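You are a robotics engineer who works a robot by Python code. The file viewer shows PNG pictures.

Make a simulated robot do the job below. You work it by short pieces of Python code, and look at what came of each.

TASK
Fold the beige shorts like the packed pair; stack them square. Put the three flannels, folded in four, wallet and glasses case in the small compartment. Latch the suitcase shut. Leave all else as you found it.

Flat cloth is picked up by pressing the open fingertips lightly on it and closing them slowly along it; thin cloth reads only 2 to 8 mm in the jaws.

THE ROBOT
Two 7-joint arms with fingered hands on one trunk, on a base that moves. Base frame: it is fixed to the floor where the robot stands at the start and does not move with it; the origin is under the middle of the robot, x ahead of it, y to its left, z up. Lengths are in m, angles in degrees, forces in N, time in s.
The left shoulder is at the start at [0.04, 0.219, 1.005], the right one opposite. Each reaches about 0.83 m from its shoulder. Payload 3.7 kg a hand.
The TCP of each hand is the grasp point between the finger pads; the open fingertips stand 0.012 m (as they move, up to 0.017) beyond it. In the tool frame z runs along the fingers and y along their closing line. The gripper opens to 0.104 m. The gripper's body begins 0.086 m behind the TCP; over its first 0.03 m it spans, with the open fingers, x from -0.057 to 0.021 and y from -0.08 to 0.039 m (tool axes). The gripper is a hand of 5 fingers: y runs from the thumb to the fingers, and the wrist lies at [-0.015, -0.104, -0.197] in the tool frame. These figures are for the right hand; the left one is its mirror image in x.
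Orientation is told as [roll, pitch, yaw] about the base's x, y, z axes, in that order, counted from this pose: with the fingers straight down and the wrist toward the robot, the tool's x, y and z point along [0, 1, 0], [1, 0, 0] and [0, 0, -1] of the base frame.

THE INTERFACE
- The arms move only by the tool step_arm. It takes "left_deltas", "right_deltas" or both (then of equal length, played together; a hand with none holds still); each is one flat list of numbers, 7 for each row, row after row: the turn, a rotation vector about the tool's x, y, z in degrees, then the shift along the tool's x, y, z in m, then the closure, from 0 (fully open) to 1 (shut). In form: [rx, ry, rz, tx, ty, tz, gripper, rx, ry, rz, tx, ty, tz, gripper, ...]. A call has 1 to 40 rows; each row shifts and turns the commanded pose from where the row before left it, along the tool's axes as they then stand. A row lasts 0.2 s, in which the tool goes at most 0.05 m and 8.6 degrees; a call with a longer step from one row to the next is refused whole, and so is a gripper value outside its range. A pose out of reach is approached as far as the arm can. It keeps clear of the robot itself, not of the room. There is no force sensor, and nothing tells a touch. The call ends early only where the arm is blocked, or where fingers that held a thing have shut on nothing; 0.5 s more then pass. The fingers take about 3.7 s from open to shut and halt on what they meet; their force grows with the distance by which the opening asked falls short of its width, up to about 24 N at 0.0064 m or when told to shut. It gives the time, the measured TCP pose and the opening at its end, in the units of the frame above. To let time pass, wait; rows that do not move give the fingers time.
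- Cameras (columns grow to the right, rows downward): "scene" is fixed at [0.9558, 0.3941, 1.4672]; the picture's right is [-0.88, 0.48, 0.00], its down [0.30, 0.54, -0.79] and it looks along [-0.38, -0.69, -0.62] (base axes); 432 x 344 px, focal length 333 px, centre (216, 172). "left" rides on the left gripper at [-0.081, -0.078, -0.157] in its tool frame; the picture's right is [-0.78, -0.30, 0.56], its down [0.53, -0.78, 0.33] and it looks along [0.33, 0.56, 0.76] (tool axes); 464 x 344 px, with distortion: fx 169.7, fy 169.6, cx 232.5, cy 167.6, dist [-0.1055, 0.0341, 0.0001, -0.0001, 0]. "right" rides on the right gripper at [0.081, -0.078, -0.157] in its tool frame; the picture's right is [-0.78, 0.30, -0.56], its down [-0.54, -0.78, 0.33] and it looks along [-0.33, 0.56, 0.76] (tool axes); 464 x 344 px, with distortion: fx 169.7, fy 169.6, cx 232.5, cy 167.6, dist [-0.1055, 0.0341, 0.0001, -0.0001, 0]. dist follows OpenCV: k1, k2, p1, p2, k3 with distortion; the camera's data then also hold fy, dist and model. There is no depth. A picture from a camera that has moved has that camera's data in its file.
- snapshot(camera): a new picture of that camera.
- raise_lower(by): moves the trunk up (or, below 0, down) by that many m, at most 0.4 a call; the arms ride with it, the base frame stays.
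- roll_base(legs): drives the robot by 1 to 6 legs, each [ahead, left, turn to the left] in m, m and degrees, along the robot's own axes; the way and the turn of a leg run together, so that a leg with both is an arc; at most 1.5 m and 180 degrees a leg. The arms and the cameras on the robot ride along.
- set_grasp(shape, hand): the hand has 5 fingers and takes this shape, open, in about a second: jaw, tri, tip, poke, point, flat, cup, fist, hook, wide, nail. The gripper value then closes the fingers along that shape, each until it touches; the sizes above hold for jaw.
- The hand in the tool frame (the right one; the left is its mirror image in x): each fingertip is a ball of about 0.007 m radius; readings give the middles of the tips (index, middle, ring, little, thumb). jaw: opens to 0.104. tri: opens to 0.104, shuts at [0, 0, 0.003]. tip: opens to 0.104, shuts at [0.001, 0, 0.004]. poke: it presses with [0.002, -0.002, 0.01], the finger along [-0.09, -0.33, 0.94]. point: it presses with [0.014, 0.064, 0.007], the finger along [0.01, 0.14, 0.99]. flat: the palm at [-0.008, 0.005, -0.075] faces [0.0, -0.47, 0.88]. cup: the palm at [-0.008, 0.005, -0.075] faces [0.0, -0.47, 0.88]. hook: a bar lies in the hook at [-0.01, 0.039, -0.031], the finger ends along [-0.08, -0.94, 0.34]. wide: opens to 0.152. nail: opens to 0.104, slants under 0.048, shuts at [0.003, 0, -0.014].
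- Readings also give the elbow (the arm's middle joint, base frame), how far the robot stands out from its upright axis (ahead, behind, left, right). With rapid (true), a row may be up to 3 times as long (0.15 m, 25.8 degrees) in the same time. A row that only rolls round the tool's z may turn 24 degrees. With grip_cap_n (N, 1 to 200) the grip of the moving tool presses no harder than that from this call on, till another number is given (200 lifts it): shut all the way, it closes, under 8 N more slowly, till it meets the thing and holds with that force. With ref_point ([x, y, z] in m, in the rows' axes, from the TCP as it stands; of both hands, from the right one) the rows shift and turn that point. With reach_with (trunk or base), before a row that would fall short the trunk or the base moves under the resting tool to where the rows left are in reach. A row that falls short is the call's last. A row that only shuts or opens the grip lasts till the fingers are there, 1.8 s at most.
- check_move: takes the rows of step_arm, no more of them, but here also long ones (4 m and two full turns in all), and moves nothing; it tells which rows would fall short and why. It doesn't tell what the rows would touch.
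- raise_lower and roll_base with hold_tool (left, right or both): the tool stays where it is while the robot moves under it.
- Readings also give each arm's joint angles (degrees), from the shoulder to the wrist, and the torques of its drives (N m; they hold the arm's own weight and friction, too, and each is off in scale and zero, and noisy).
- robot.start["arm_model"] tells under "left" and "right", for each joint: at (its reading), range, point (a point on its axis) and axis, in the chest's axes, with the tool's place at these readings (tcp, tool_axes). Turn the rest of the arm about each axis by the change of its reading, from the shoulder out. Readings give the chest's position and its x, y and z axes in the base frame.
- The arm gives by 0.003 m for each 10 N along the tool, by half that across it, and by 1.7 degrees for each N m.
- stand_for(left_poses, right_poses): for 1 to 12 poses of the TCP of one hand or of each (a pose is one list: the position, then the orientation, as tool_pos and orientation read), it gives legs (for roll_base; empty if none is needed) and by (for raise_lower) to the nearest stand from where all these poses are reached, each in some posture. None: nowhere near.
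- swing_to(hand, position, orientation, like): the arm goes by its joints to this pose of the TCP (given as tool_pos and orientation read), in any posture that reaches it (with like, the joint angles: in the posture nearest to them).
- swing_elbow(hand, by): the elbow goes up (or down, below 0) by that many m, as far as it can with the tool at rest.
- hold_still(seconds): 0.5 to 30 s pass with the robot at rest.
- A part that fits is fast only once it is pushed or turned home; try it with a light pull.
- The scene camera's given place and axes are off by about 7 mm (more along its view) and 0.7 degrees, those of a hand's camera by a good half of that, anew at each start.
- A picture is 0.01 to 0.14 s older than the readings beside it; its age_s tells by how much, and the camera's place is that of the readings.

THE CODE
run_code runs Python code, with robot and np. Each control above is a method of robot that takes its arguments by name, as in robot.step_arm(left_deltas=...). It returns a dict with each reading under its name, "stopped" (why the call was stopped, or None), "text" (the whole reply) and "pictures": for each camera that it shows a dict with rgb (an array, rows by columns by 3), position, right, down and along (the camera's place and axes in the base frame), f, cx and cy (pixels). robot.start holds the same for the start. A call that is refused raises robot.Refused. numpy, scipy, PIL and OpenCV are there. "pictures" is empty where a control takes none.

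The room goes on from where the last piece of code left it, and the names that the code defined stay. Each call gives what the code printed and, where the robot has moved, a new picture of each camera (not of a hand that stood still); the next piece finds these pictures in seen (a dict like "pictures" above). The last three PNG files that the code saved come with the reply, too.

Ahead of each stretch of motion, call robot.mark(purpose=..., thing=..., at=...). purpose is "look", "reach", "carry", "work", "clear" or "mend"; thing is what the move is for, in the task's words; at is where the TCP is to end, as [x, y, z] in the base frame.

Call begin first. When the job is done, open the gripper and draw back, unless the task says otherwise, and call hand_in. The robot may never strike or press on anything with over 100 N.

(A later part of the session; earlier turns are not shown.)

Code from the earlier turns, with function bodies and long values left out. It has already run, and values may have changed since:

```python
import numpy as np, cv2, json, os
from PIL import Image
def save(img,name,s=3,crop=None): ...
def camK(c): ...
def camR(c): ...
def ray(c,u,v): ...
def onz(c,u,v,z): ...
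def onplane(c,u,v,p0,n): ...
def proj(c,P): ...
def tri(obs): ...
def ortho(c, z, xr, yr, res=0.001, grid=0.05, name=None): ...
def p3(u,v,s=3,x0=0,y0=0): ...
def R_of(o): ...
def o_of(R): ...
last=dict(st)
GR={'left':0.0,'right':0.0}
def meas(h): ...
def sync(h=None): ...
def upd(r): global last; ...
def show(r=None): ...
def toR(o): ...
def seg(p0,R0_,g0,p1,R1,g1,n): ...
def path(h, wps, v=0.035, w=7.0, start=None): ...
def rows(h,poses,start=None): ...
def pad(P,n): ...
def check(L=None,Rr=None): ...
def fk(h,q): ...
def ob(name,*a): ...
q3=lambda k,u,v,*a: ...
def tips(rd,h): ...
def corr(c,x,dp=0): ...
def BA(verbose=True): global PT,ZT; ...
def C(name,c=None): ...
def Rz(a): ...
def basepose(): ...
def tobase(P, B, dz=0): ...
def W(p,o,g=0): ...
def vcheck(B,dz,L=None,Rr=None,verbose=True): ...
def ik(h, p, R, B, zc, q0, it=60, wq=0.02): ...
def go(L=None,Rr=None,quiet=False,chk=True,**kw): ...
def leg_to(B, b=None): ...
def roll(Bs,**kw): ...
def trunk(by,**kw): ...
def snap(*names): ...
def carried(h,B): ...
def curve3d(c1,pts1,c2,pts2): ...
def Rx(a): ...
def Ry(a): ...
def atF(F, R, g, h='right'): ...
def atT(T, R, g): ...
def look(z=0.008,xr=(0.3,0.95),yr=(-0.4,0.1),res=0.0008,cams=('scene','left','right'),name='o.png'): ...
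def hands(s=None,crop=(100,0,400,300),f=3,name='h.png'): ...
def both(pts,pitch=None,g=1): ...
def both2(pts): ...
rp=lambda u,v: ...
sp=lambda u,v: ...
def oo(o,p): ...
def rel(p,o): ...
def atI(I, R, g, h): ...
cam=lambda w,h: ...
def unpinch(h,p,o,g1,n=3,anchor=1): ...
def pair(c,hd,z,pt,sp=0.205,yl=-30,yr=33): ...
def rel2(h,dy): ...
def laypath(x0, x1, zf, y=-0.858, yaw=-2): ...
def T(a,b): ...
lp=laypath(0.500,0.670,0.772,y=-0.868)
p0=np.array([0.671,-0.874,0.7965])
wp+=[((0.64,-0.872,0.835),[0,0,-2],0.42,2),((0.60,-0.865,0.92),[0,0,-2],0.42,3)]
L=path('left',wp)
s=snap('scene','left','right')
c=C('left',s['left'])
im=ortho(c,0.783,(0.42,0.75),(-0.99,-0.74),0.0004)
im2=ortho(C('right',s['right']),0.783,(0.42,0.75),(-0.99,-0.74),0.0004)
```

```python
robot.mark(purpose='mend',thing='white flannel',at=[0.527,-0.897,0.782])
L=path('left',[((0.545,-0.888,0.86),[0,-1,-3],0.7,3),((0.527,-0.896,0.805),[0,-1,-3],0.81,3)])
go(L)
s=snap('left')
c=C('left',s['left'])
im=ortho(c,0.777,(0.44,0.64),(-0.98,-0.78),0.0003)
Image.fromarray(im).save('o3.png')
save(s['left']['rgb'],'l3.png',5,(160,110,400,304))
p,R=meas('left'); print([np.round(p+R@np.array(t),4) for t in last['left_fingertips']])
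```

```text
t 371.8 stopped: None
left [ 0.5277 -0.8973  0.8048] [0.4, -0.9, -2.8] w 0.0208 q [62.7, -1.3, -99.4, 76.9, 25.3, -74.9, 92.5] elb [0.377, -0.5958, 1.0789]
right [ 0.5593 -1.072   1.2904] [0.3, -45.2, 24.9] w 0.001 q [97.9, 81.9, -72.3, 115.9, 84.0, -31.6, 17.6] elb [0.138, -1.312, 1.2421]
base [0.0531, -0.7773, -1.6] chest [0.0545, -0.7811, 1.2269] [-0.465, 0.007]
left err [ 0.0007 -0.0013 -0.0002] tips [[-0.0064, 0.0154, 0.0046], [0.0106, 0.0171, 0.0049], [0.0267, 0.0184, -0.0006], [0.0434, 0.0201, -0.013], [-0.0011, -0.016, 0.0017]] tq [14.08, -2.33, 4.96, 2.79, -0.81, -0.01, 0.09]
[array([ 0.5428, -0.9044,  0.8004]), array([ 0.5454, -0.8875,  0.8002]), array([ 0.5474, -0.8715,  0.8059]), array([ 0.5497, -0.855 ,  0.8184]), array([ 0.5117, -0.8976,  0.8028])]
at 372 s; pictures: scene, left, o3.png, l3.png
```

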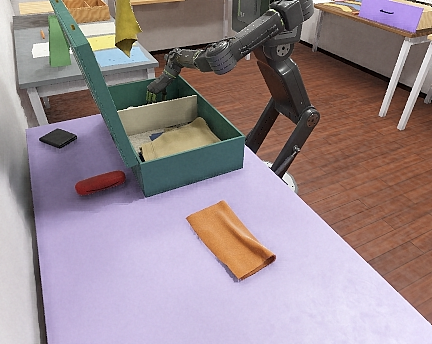

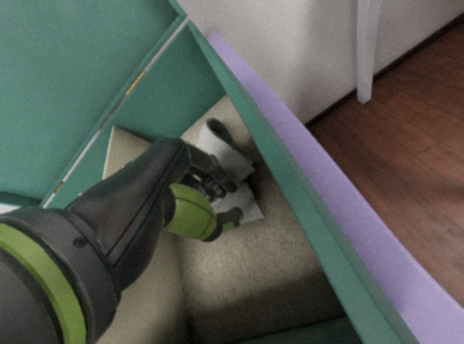

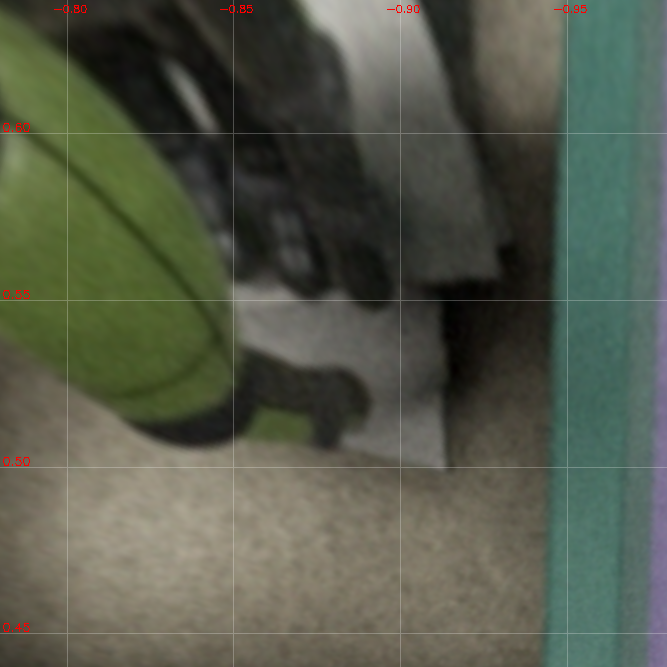

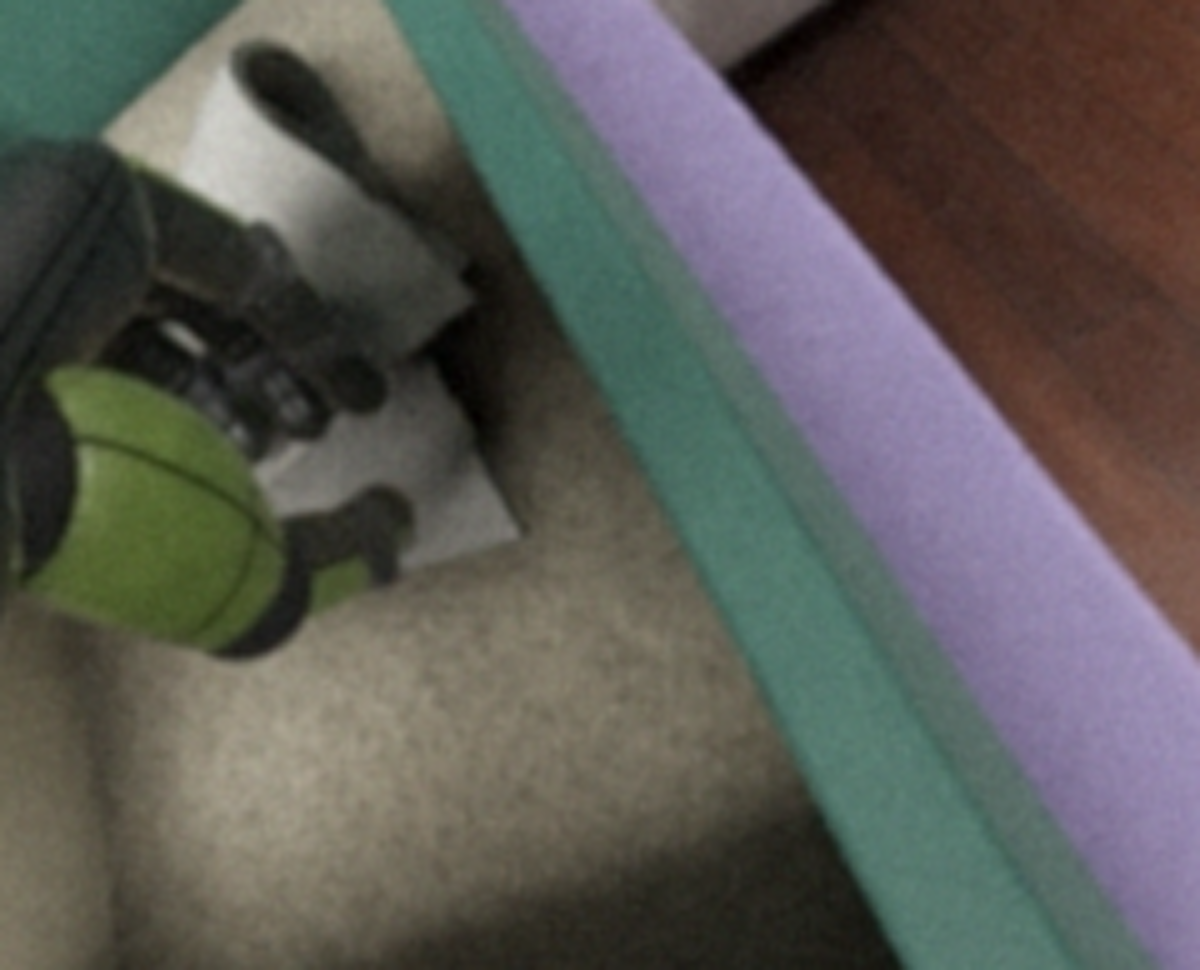

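```python
p=(0.5265,-0.896,0.782); o=[0,-1,-3]
L=path('left',[((p[0],p[1],0.79),o,0.8,1),(p,o,0.8,1),(p,o,0.8,1),(p,o,0.9,1),(p,o,1.0,1),(p,o,1.0,1),((0.53,-0.893,0.80),o,1,2),((0.545,-0.885,0.85),o,1,2)])
go(L)
s=snap('left'); save(s['left']['rgb'],'l4.png',5,(160,110,400,304))
```

```text
STOPPED stopped in row 9 (left hand): the held thing left the tool; the commanded pose is now the measured one ['stopped in row 9 (left hand): the held thing left the tool; the commanded pose is now the measured one']
t 374.7 stopped: stopped in row 9 (left hand): the held thing left the tool; the commanded pose is now the measured one
left [ 0.5372 -0.8905  0.8206] [0.1, -1.1, -2.8] w 0.0 q [61.9, 0.7, -94.9, 78.8, 24.1, -76.5, 88.8] elb [0.3772, -0.5851, 1.076]
right [ 0.5594 -1.0718  1.2904] [0.3, -45.2, 25.0] w 0.001 q [97.9, 81.9, -72.3, 115.9, 84.1, -31.5, 17.5] elb [0.138, -1.312, 1.2421]
base [0.0531, -0.7773, -1.6] chest [0.0546, -0.7809, 1.2268] [-0.464, 0.007]
Traceback (most recent call last):
  File "code132", line 3, in <module>
    go(L)
    ~~^^^
  File "code12", line 18, in go
    print('STOPPED',r['stopped'],odd); show(r); sync(); raise RuntimeError('stopped')
                                                        ^^^^^^^^^^^^^^^^^^^^^^^^^^^^^
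RuntimeError: stopped
at 375 s; pictures: scene, left
```

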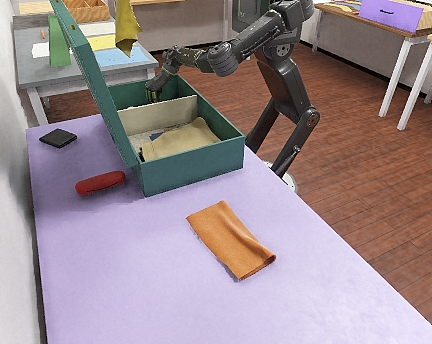

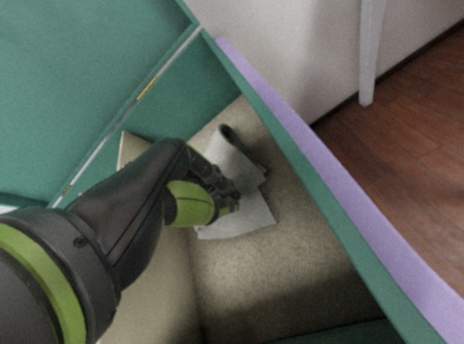

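```python
s=snap('left'); save(s['left']['rgb'],'l5.png',5,(160,110,400,304))
c=C('left',s['left'])
im=ortho(c,0.777,(0.44,0.70),(-0.98,-0.76),0.0003)
Image.fromarray(im).save('o5.png')
```

```text
at 377 s; pictures: l5.png, o5.png
```

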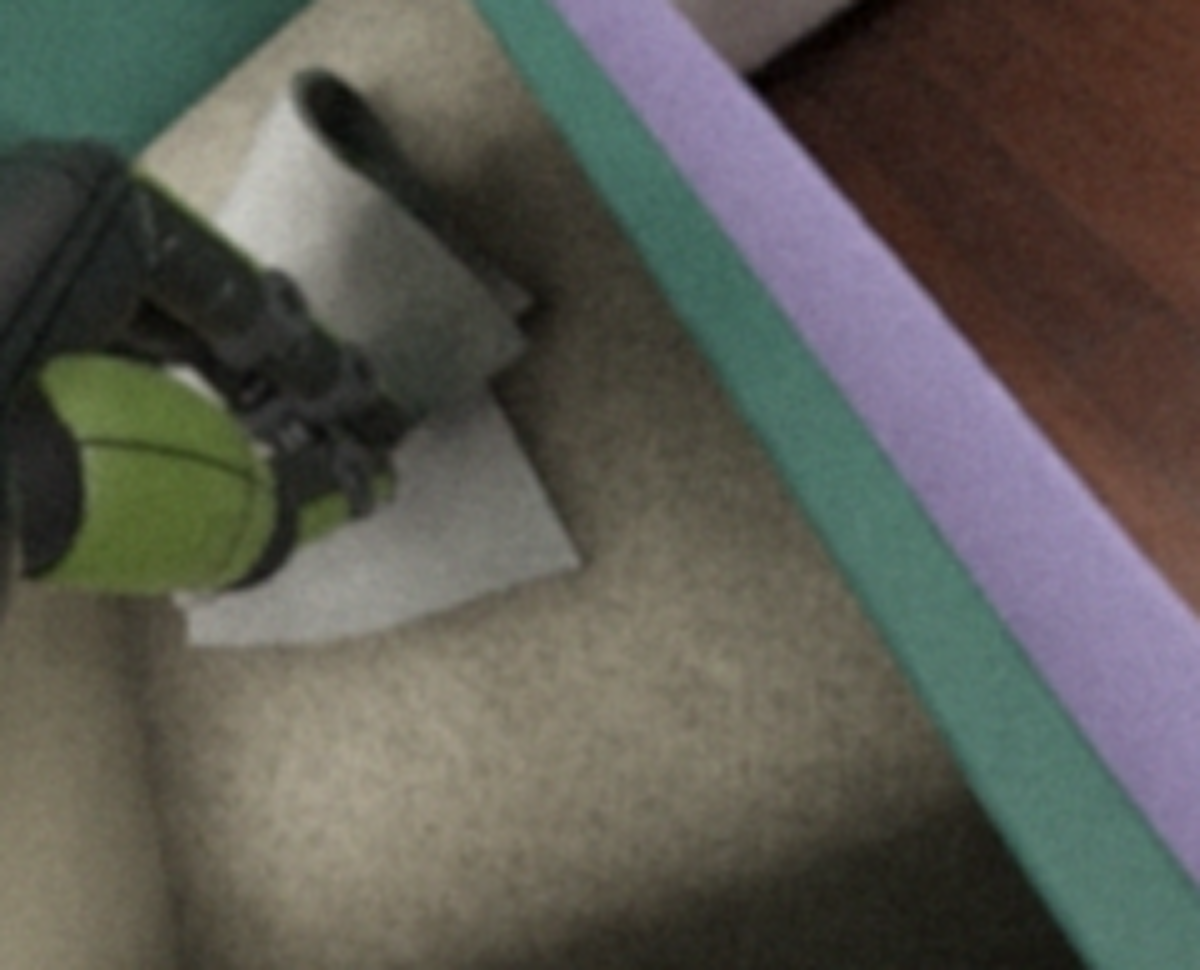

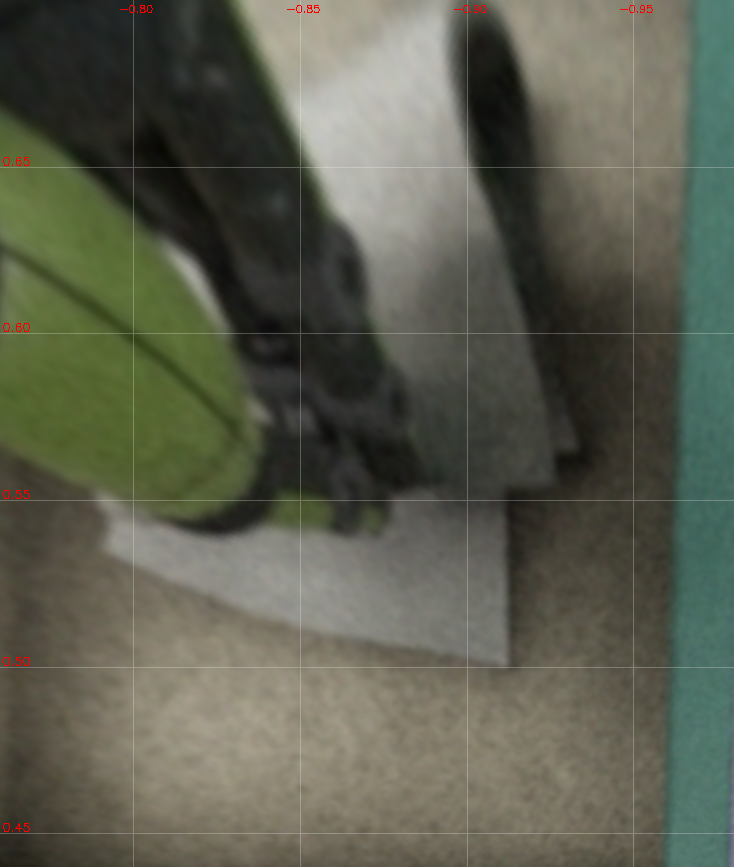

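```python
o=[0,0,-84]
L=path('left',[((0.533,-0.868,0.845),[0,0,-45],0.7,6),((0.527,-0.870,0.805),o,0.52,6)])
robot.mark(purpose='mend',thing='white flannel',at=[0.527,-0.870,0.782])
go(L)
s=snap('left'); save(s['left']['rgb'],'l6.png',5,(160,110,400,304))
c=C('left',s['left'])
im=ortho(c,0.777,(0.44,0.70),(-0.98,-0.76),0.0003)
Image.fromarray(im).save('o6.png')
p,R=meas('left'); print([np.round(p+R@np.array(t),4) for t in last['left_fingertips']])
```

```text
t 379.9 stopped: None
left [ 0.5273 -0.8694  0.8051] [0.1, 0.0, -84.1] w 0.0488 q [69.7, 11.3, -101.7, 69.2, 96.4, -35.0, -33.2] elb [0.3939, -0.5258, 1.1141]
right [ 0.5595 -1.0719  1.2903] [0.3, -45.2, 24.9] w 0.001 q [97.9, 82.1, -72.3, 115.9, 84.2, -31.5, 17.4] elb [0.1371, -1.312, 1.242]
base [0.0531, -0.7773, -1.6] chest [0.0549, -0.7806, 1.227] [-0.464, 0.007]
left err [0.0003 0.0006 0.0001] tips [[-0.0054, 0.0324, 0.0046], [0.0114, 0.0323, 0.0044], [0.028, 0.0327, 0.0], [0.0428, 0.0334, -0.0117], [-0.0005, -0.0331, 0.0026]] tq [15.32, -1.25, 5.65, 1.63, 0.16, 0.59, 0.16]
[array([ 0.5253, -0.9022,  0.8005]), array([ 0.542 , -0.9004,  0.8007]), array([ 0.5585, -0.899 ,  0.8051]), array([ 0.5733, -0.8982,  0.8169]), array([ 0.5234, -0.8365,  0.8025])]
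at 380 s; pictures: scene, left, l6.png, o6.png
```

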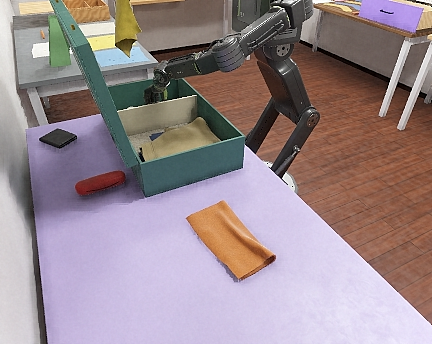

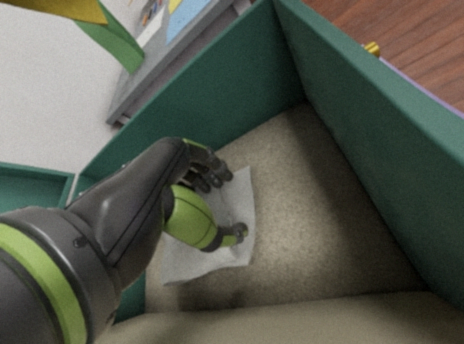

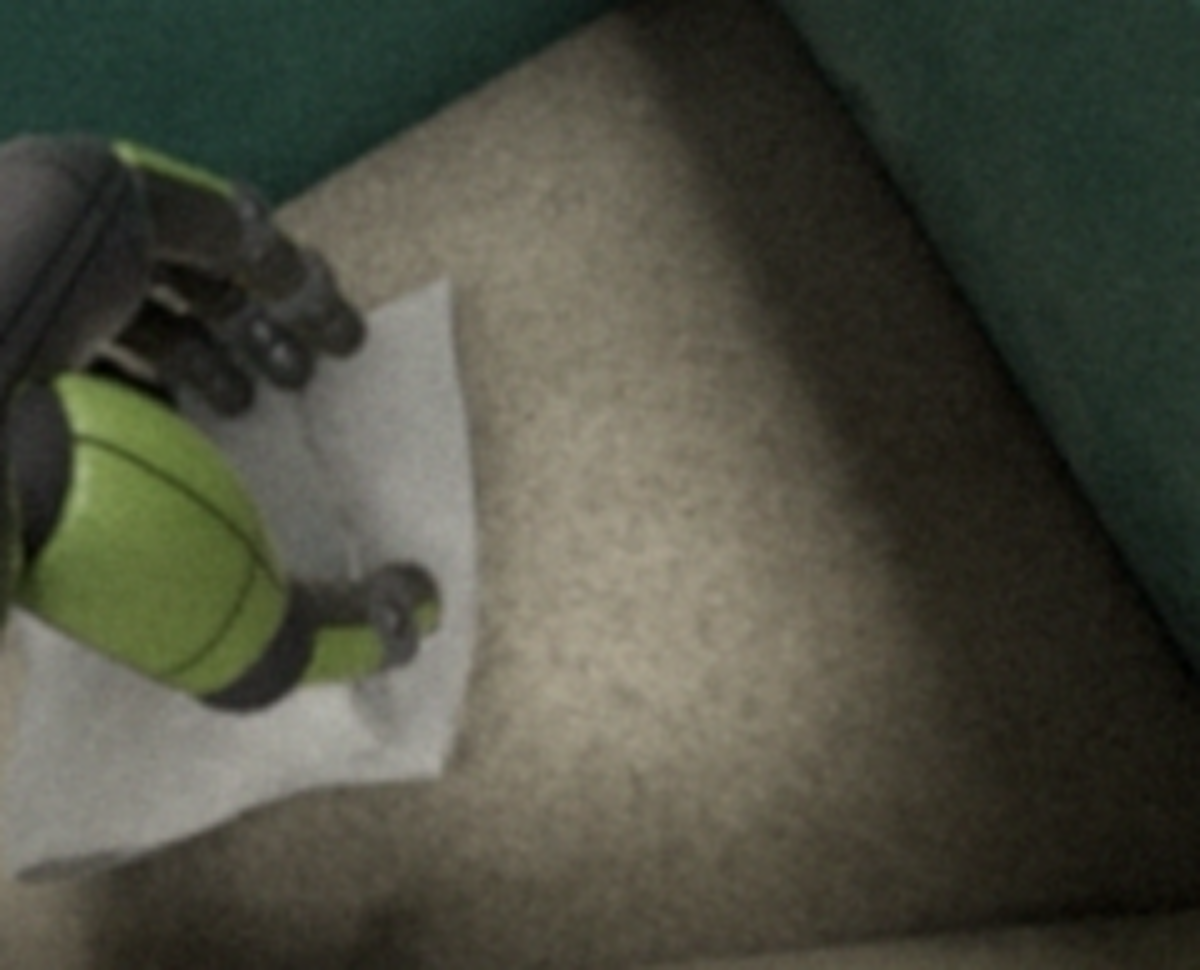

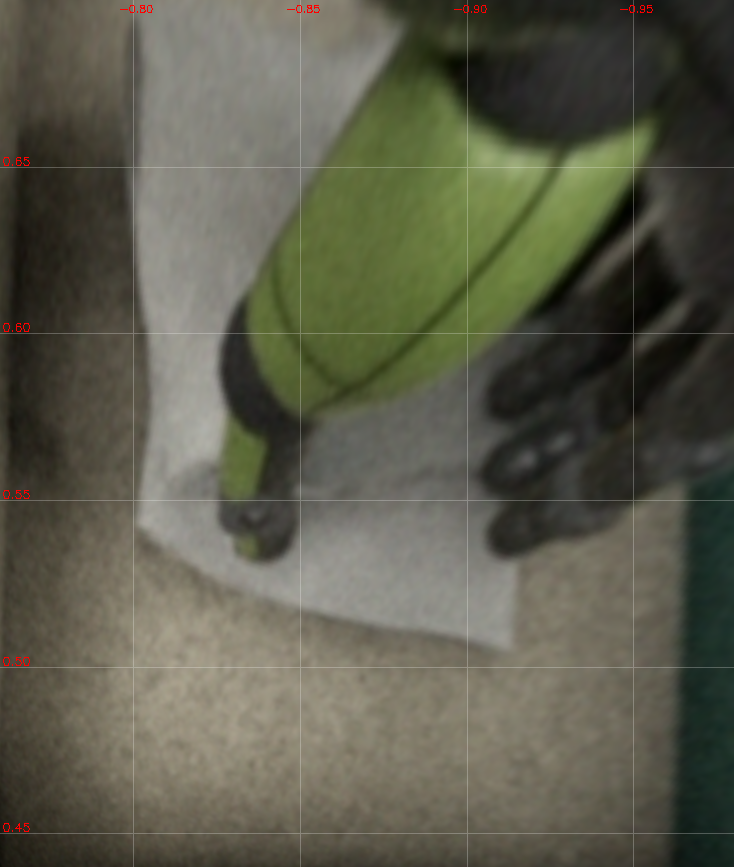

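```python
p=(0.534,-0.8705,0.7815); o=[0,0,-91]
L=path('left',[((p[0],p[1],0.792),o,0.52,1),(p,o,0.52,1),(p,o,0.52,1),(p,o,0.68,1),(p,o,0.85,1),(p,o,1.0,1),(p,o,1.0,1),((0.536,-0.87,0.80),o,1,2),((0.545,-0.868,0.85),[0,0,-86],1,2)])
go(L)
s=snap('left'); save(s['left']['rgb'],'l7.png',5,(120,110,360,304))
```

```text
t 383.5 stopped: None
left [ 0.5454 -0.8678  0.8501] [0.2, 0.0, -86.0] w 0.0086 q [74.2, 11.8, -99.4, 69.2, 101.5, -40.3, -36.8] elb [0.401, -0.5241, 1.1389]
right [ 0.5594 -1.0717  1.29  ] [0.3, -45.2, 24.9] w 0.001 q [97.9, 82.1, -72.3, 116.0, 84.2, -31.4, 17.4] elb [0.1371, -1.312, 1.242]
base [0.0531, -0.7772, -1.6] chest [0.0549, -0.7804, 1.227] [-0.464, 0.007]
left err [0.0004 0.0002 0.0001] tips [[-0.0075, 0.0125, 0.0047], [0.0106, 0.0098, 0.0023], [0.0273, 0.0174, -0.0009], [0.0422, 0.0075, -0.0124], [-0.0015, -0.0047, 0.0]] tq [16.22, -1.46, 5.59, 0.85, 0.3, 0.79, 0.06]
at 384 s; pictures: scene, left, l7.png
```

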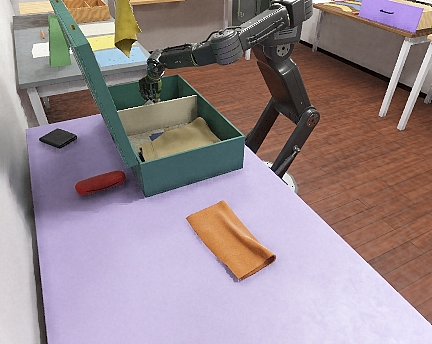

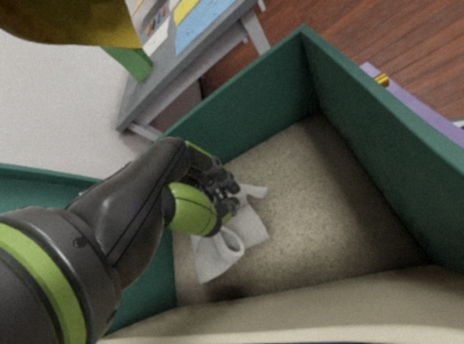

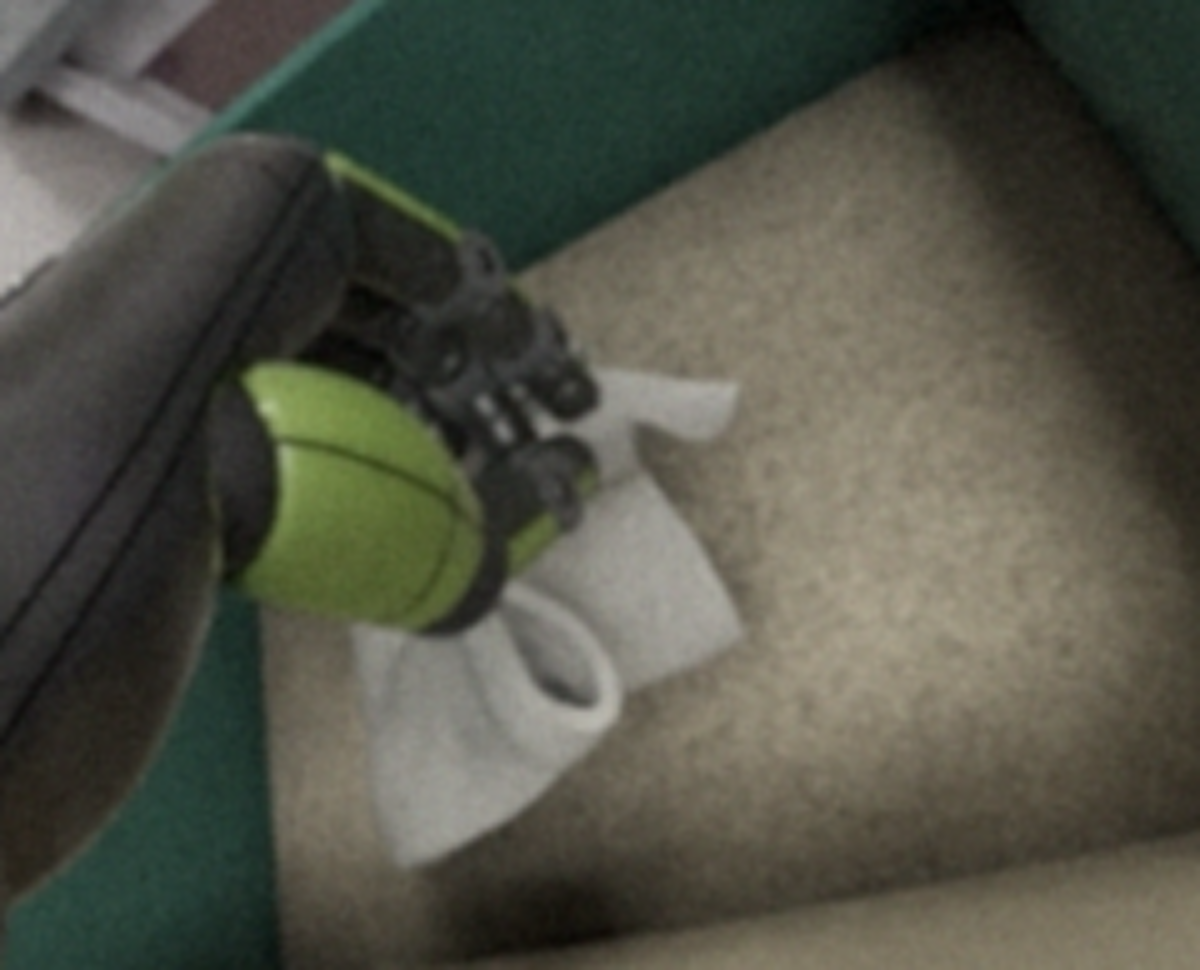

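```python
robot.mark(purpose='mend',thing='white flannel',at=[0.57,-0.66,1.24])
L=path('left',[((0.565,-0.862,0.95),[0,0,-70],1,4),((0.57,-0.85,1.08),[0,-5,-52],1,4),((0.57,-0.82,1.19),[0,-22,-35],1,4),((0.57,-0.66,1.25),[0,-35,-18],1,5)])
Rr=path('right',[(None,None,1,12),((0.57,-0.97,1.29),[0,-45,18],1,5)])
check(L,Rr)
go(L,Rr)
s=snap('scene','left','right'); hands(s,crop=(0,0,464,344),f=2,name='h8.png'); save(s['scene']['rgb'],'s8.png',4,(60,0,300,200))
```

```text
every row is in reach
left fingertips at the last pose, as now bent (base frame): [[0.579, -0.668, 1.253], [0.582, -0.653, 1.253], [0.588, -0.637, 1.258], [0.581, -0.619, 1.263], [0.565, -0.659, 1.247]]
right fingertips at the last pose, as now bent (base frame): [[0.581, -0.966, 1.295], [0.581, -0.978, 1.292], [0.583, -0.995, 1.298], [0.577, -1.013, 1.302], [0.569, -0.969, 1.288]]
STOPPED stopped in row 16 (left hand): the held thing left the tool; the commanded pose is now the measured one ['stopped in row 16 (left hand): the held thing left the tool; the commanded pose is now the measured one']
t 388.2 stopped: stopped in row 16 (left hand): the held thing left the tool; the commanded pose is now the measured one
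left [ 0.5698 -0.699   1.2356] [0.5, -31.9, -22.4] w 0.0 q [118.4, 50.3, -97.1, 123.8, 50.4, -56.6, 71.7] elb [0.298, -0.3351, 1.329]
right [ 0.568  -0.994   1.2899] [0.2, -45.0, 19.8] w 0.001 q [97.9, 70.2, -71.1, 123.9, 52.7, -44.9, 51.1] elb [0.2, -1.2941, 1.2508]
base [0.0531, -0.7773, -1.6] chest [0.0545, -0.7795, 1.227] [-0.465, 0.007]
Traceback (most recent call last):
  File "code136", line 5, in <module>
    go(L,Rr)
    ~~^^^^^^
  File "code12", line 18, in go
    print('STOPPED',r['stopped'],odd); show(r); sync(); raise RuntimeError('stopped')
                                                        ^^^^^^^^^^^^^^^^^^^^^^^^^^^^^
RuntimeError: stopped
at 388 s; pictures: scene, right, left
```

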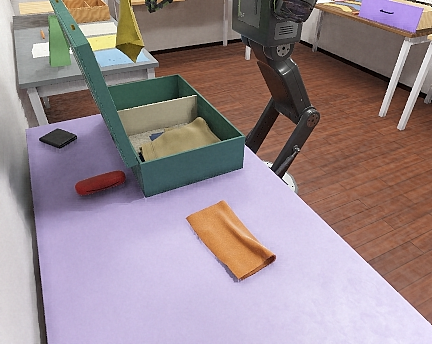

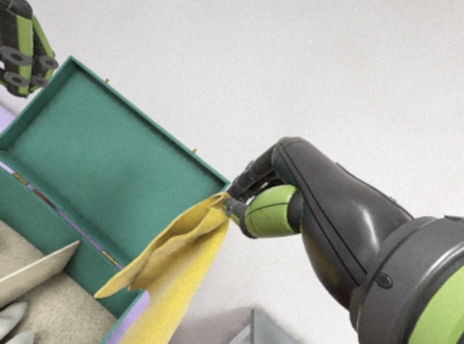

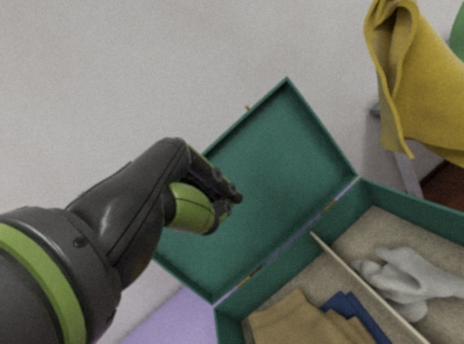

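```python
s=snap('left'); c=C('left',s['left']); 
im=ortho(c,0.79,(0.40,0.75),(-0.99,-0.74),0.0005); Image.fromarray(im).save('o9a.png')
GR['left']=1.0
robot.mark(purpose='mend',thing='white flannel',at=[0.55,-0.85,0.95])
L=path('left',[((0.56,-0.79,1.10),[0,-12,-22],0.6,5),((0.55,-0.85,0.95),[0,0,-20],0.3,5)])
Rr=path('right',[((0.56,-1.07,1.29),[0,-45,25],1,5)])
go(L,Rr)
s=snap('left'); save(s['left']['rgb'],'l9.png',5,(160,130,400,324))
c=C('left',s['left'])
im=ortho(c,0.785,(0.40,0.75),(-0.99,-0.74),0.0004)
Image.fromarray(im).save('o9.png')
```

```text
t 394.4 stopped: None
left [ 0.5493 -0.8505  0.9495] [0.0, -0.1, -20.1] w 0.0736 q [93.8, 12.1, -109.0, 97.1, 52.2, -60.8, 82.4] elb [0.4141, -0.5221, 1.241]
right [ 0.5597 -1.0706  1.2901] [0.5, -45.1, 24.5] w 0.001 q [97.5, 81.7, -71.6, 116.2, 83.0, -32.0, 18.8] elb [0.1389, -1.3111, 1.241]
base [0.0531, -0.7773, -1.6] chest [0.0552, -0.7812, 1.2262] [-0.465, 0.007]
left err [-0.0007 -0.0005 -0.0005] tips [[-0.0057, 0.0423, 0.0039], [0.0111, 0.0441, 0.0045], [0.0282, 0.0435, -0.0005], [0.0416, 0.0429, -0.0131], [0.0, -0.0445, 0.0036]] tq [15.07, 0.74, 6.29, -0.48, -0.84, 0.13, 0.09]
right err [-0.0003 -0.0006  0.0001] tips [[0.001, 0.0124, 0.0056], [-0.0104, 0.0083, 0.0038], [-0.0275, 0.0093, -0.0022], [-0.043, 0.004, -0.013], [0.0024, -0.0026, 0.0005]] tq [9.44, -2.08, 6.15, -0.67, -0.35, 1.19, 0.06]
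at 395 s; pictures: scene, right, left, o9a.png, l9.png, o9.png
```

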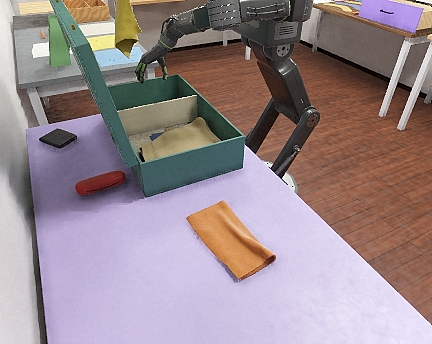

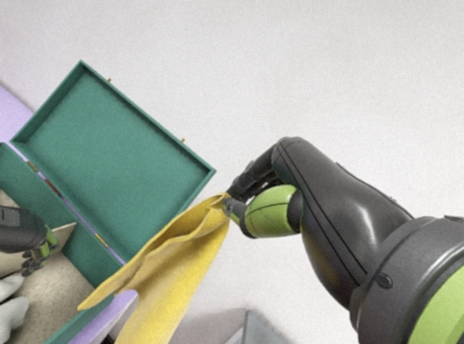

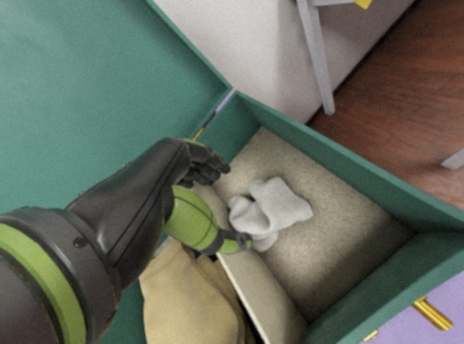

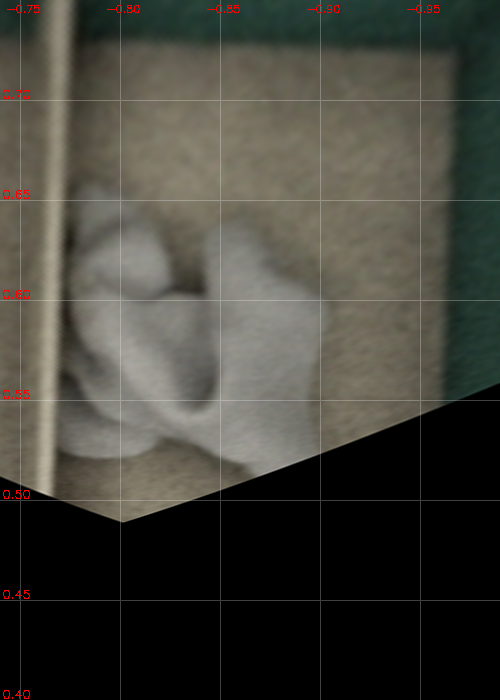

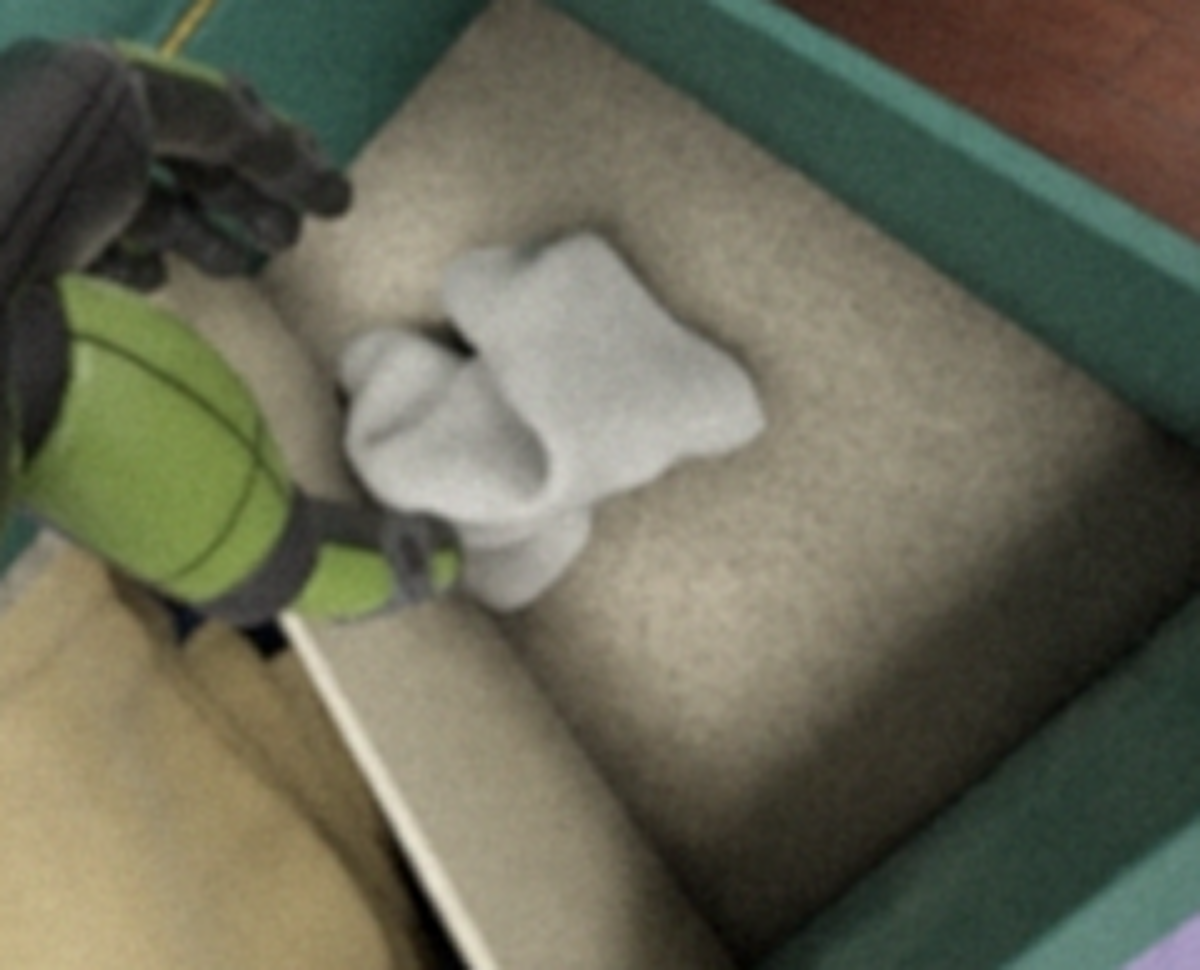

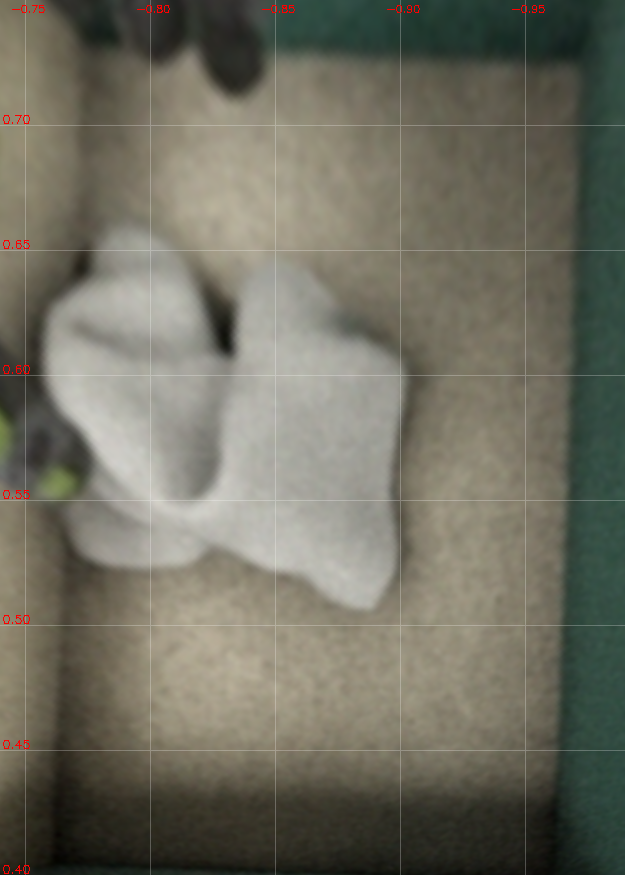

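```python
p=(0.572,-0.862,0.790); o=[0,-1,-6]
L=path('left',[((0.568,-0.86,0.87),[0,0,-10],0.25,3),((p[0],p[1],0.81),o,0.25,2),(p,o,0.25,2),(p,o,0.25,1),(p,o,0.5,1),(p,o,0.75,1),(p,o,1.0,1),(p,o,1.0,1),((0.572,-0.862,0.82),o,1,2),((0.57,-0.86,0.92),[0,0,-12],1,3),((0.57,-0.85,1.02),[0,0,-18],1,3)])
go(L)
s=snap('left','scene'); save(s['left']['rgb'],'l10.png',5,(120,110,360,304)); save(s['scene']['rgb'],'s10.png',5,(80,0,260,150))
```

```text
t 403.3 stopped: None
left [ 0.5694 -0.8504  1.0203] [0.1, 0.2, -18.0] w 0.0191 q [99.2, 12.5, -102.8, 94.2, 61.9, -65.3, 75.3] elb [0.4109, -0.5199, 1.274]
right [ 0.5599 -1.0704  1.2899] [0.5, -45.1, 24.5] w 0.001 q [97.2, 81.9, -71.7, 116.3, 82.8, -31.6, 18.8] elb [0.138, -1.312, 1.2429]
base [0.0531, -0.7773, -1.6] chest [0.055, -0.7806, 1.2281] [-0.465, 0.007]
left err [-0.0006 -0.0004  0.0003] tips [[-0.0058, 0.0186, 0.003], [0.0127, 0.019, 0.0043], [0.0271, 0.0158, -0.0008], [0.0426, 0.0121, -0.0118], [-0.0042, -0.0152, 0.0025]] tq [14.97, -0.25, 6.08, -1.05, -0.86, 0.31, 0.11]
at 404 s; pictures: scene, left, l10.png, s10.png
```

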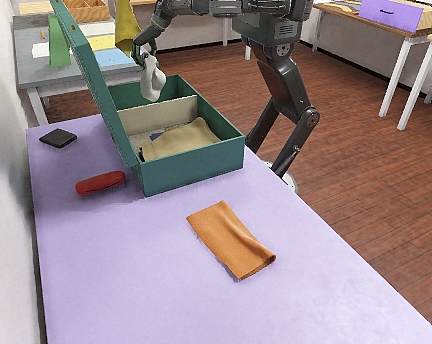

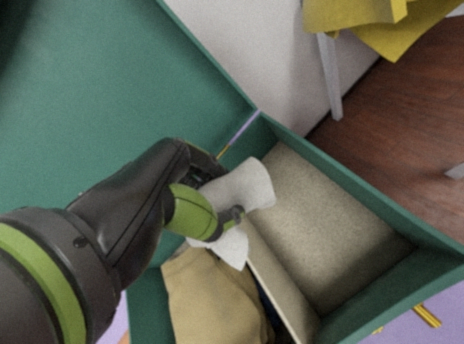

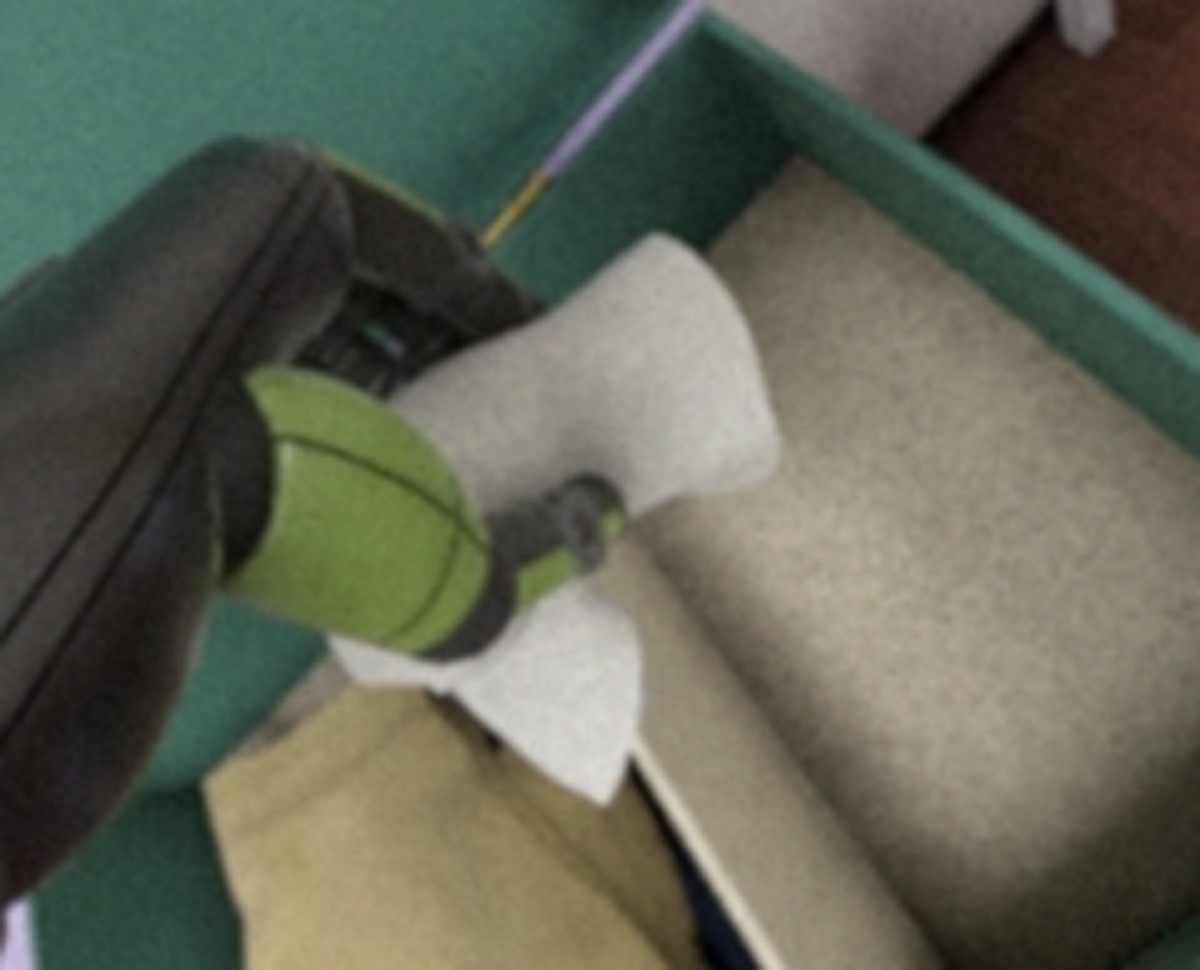

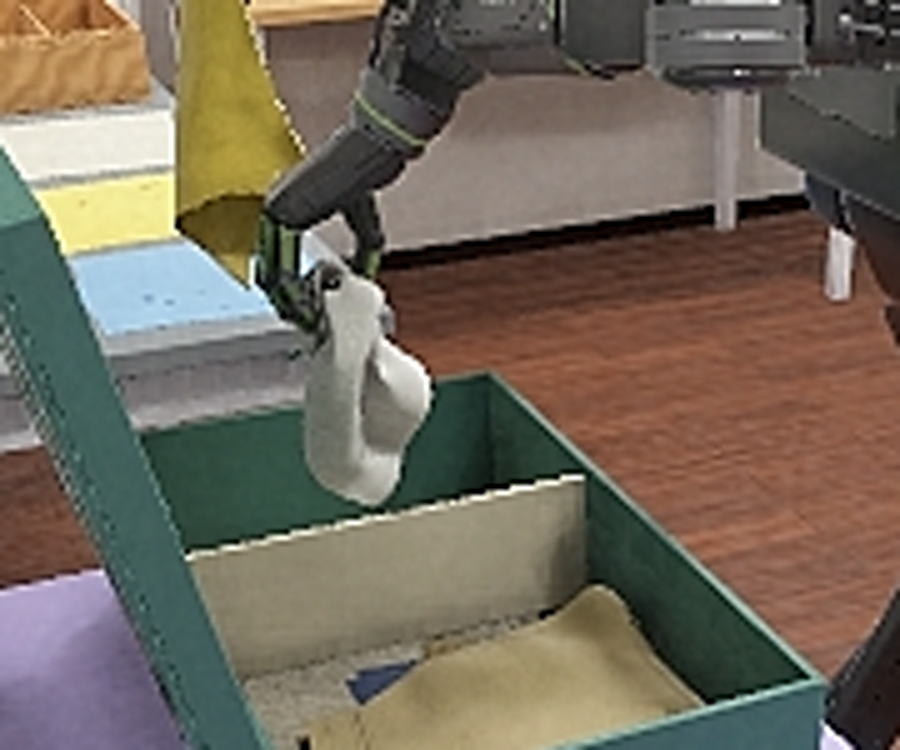

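```python
robot.mark(purpose='mend',thing='white and yellow flannels',at=[0.65,0.50,1.08])
L=path('left',[((0.57,-0.78,1.075),[0,0,-20],1,3),((0.56,-0.55,1.075),[0,-5,-10],1,6)])
Rr=path('right',[(None,None,1,2),((0.56,-0.95,1.27),[0,-45,18],1,5)])
go(L,Rr,quiet=True)
r=roll([0.13,0.27,-2])
s=snap('scene','left','right'); hands(s,crop=(0,0,464,344),f=2,name='h11.png'); save(s['scene']['rgb'],'s11.png',3)
```

```text
t 413.5 stopped: None
left [0.6384 0.4956 1.0741] [-0.1, -5.0, -10.2] w 0.0162 q [108.7, 64.6, -105.2, 118.6, 64.8, -59.5, 54.5] elb [0.334, 0.7599, 1.2711]
right [0.6366 0.0946 1.2706] [0.1, -44.9, 17.8] w 0.001 q [96.2, 64.2, -71.9, 129.6, 40.8, -53.7, 63.1] elb [0.306, -0.2329, 1.25]
base [0.1327, 0.273, -2.0] chest [0.1325, 0.2691, 1.2267] [-0.464, 0.007]
at 414 s; pictures: scene, right, left, h11.png, s11.png
```

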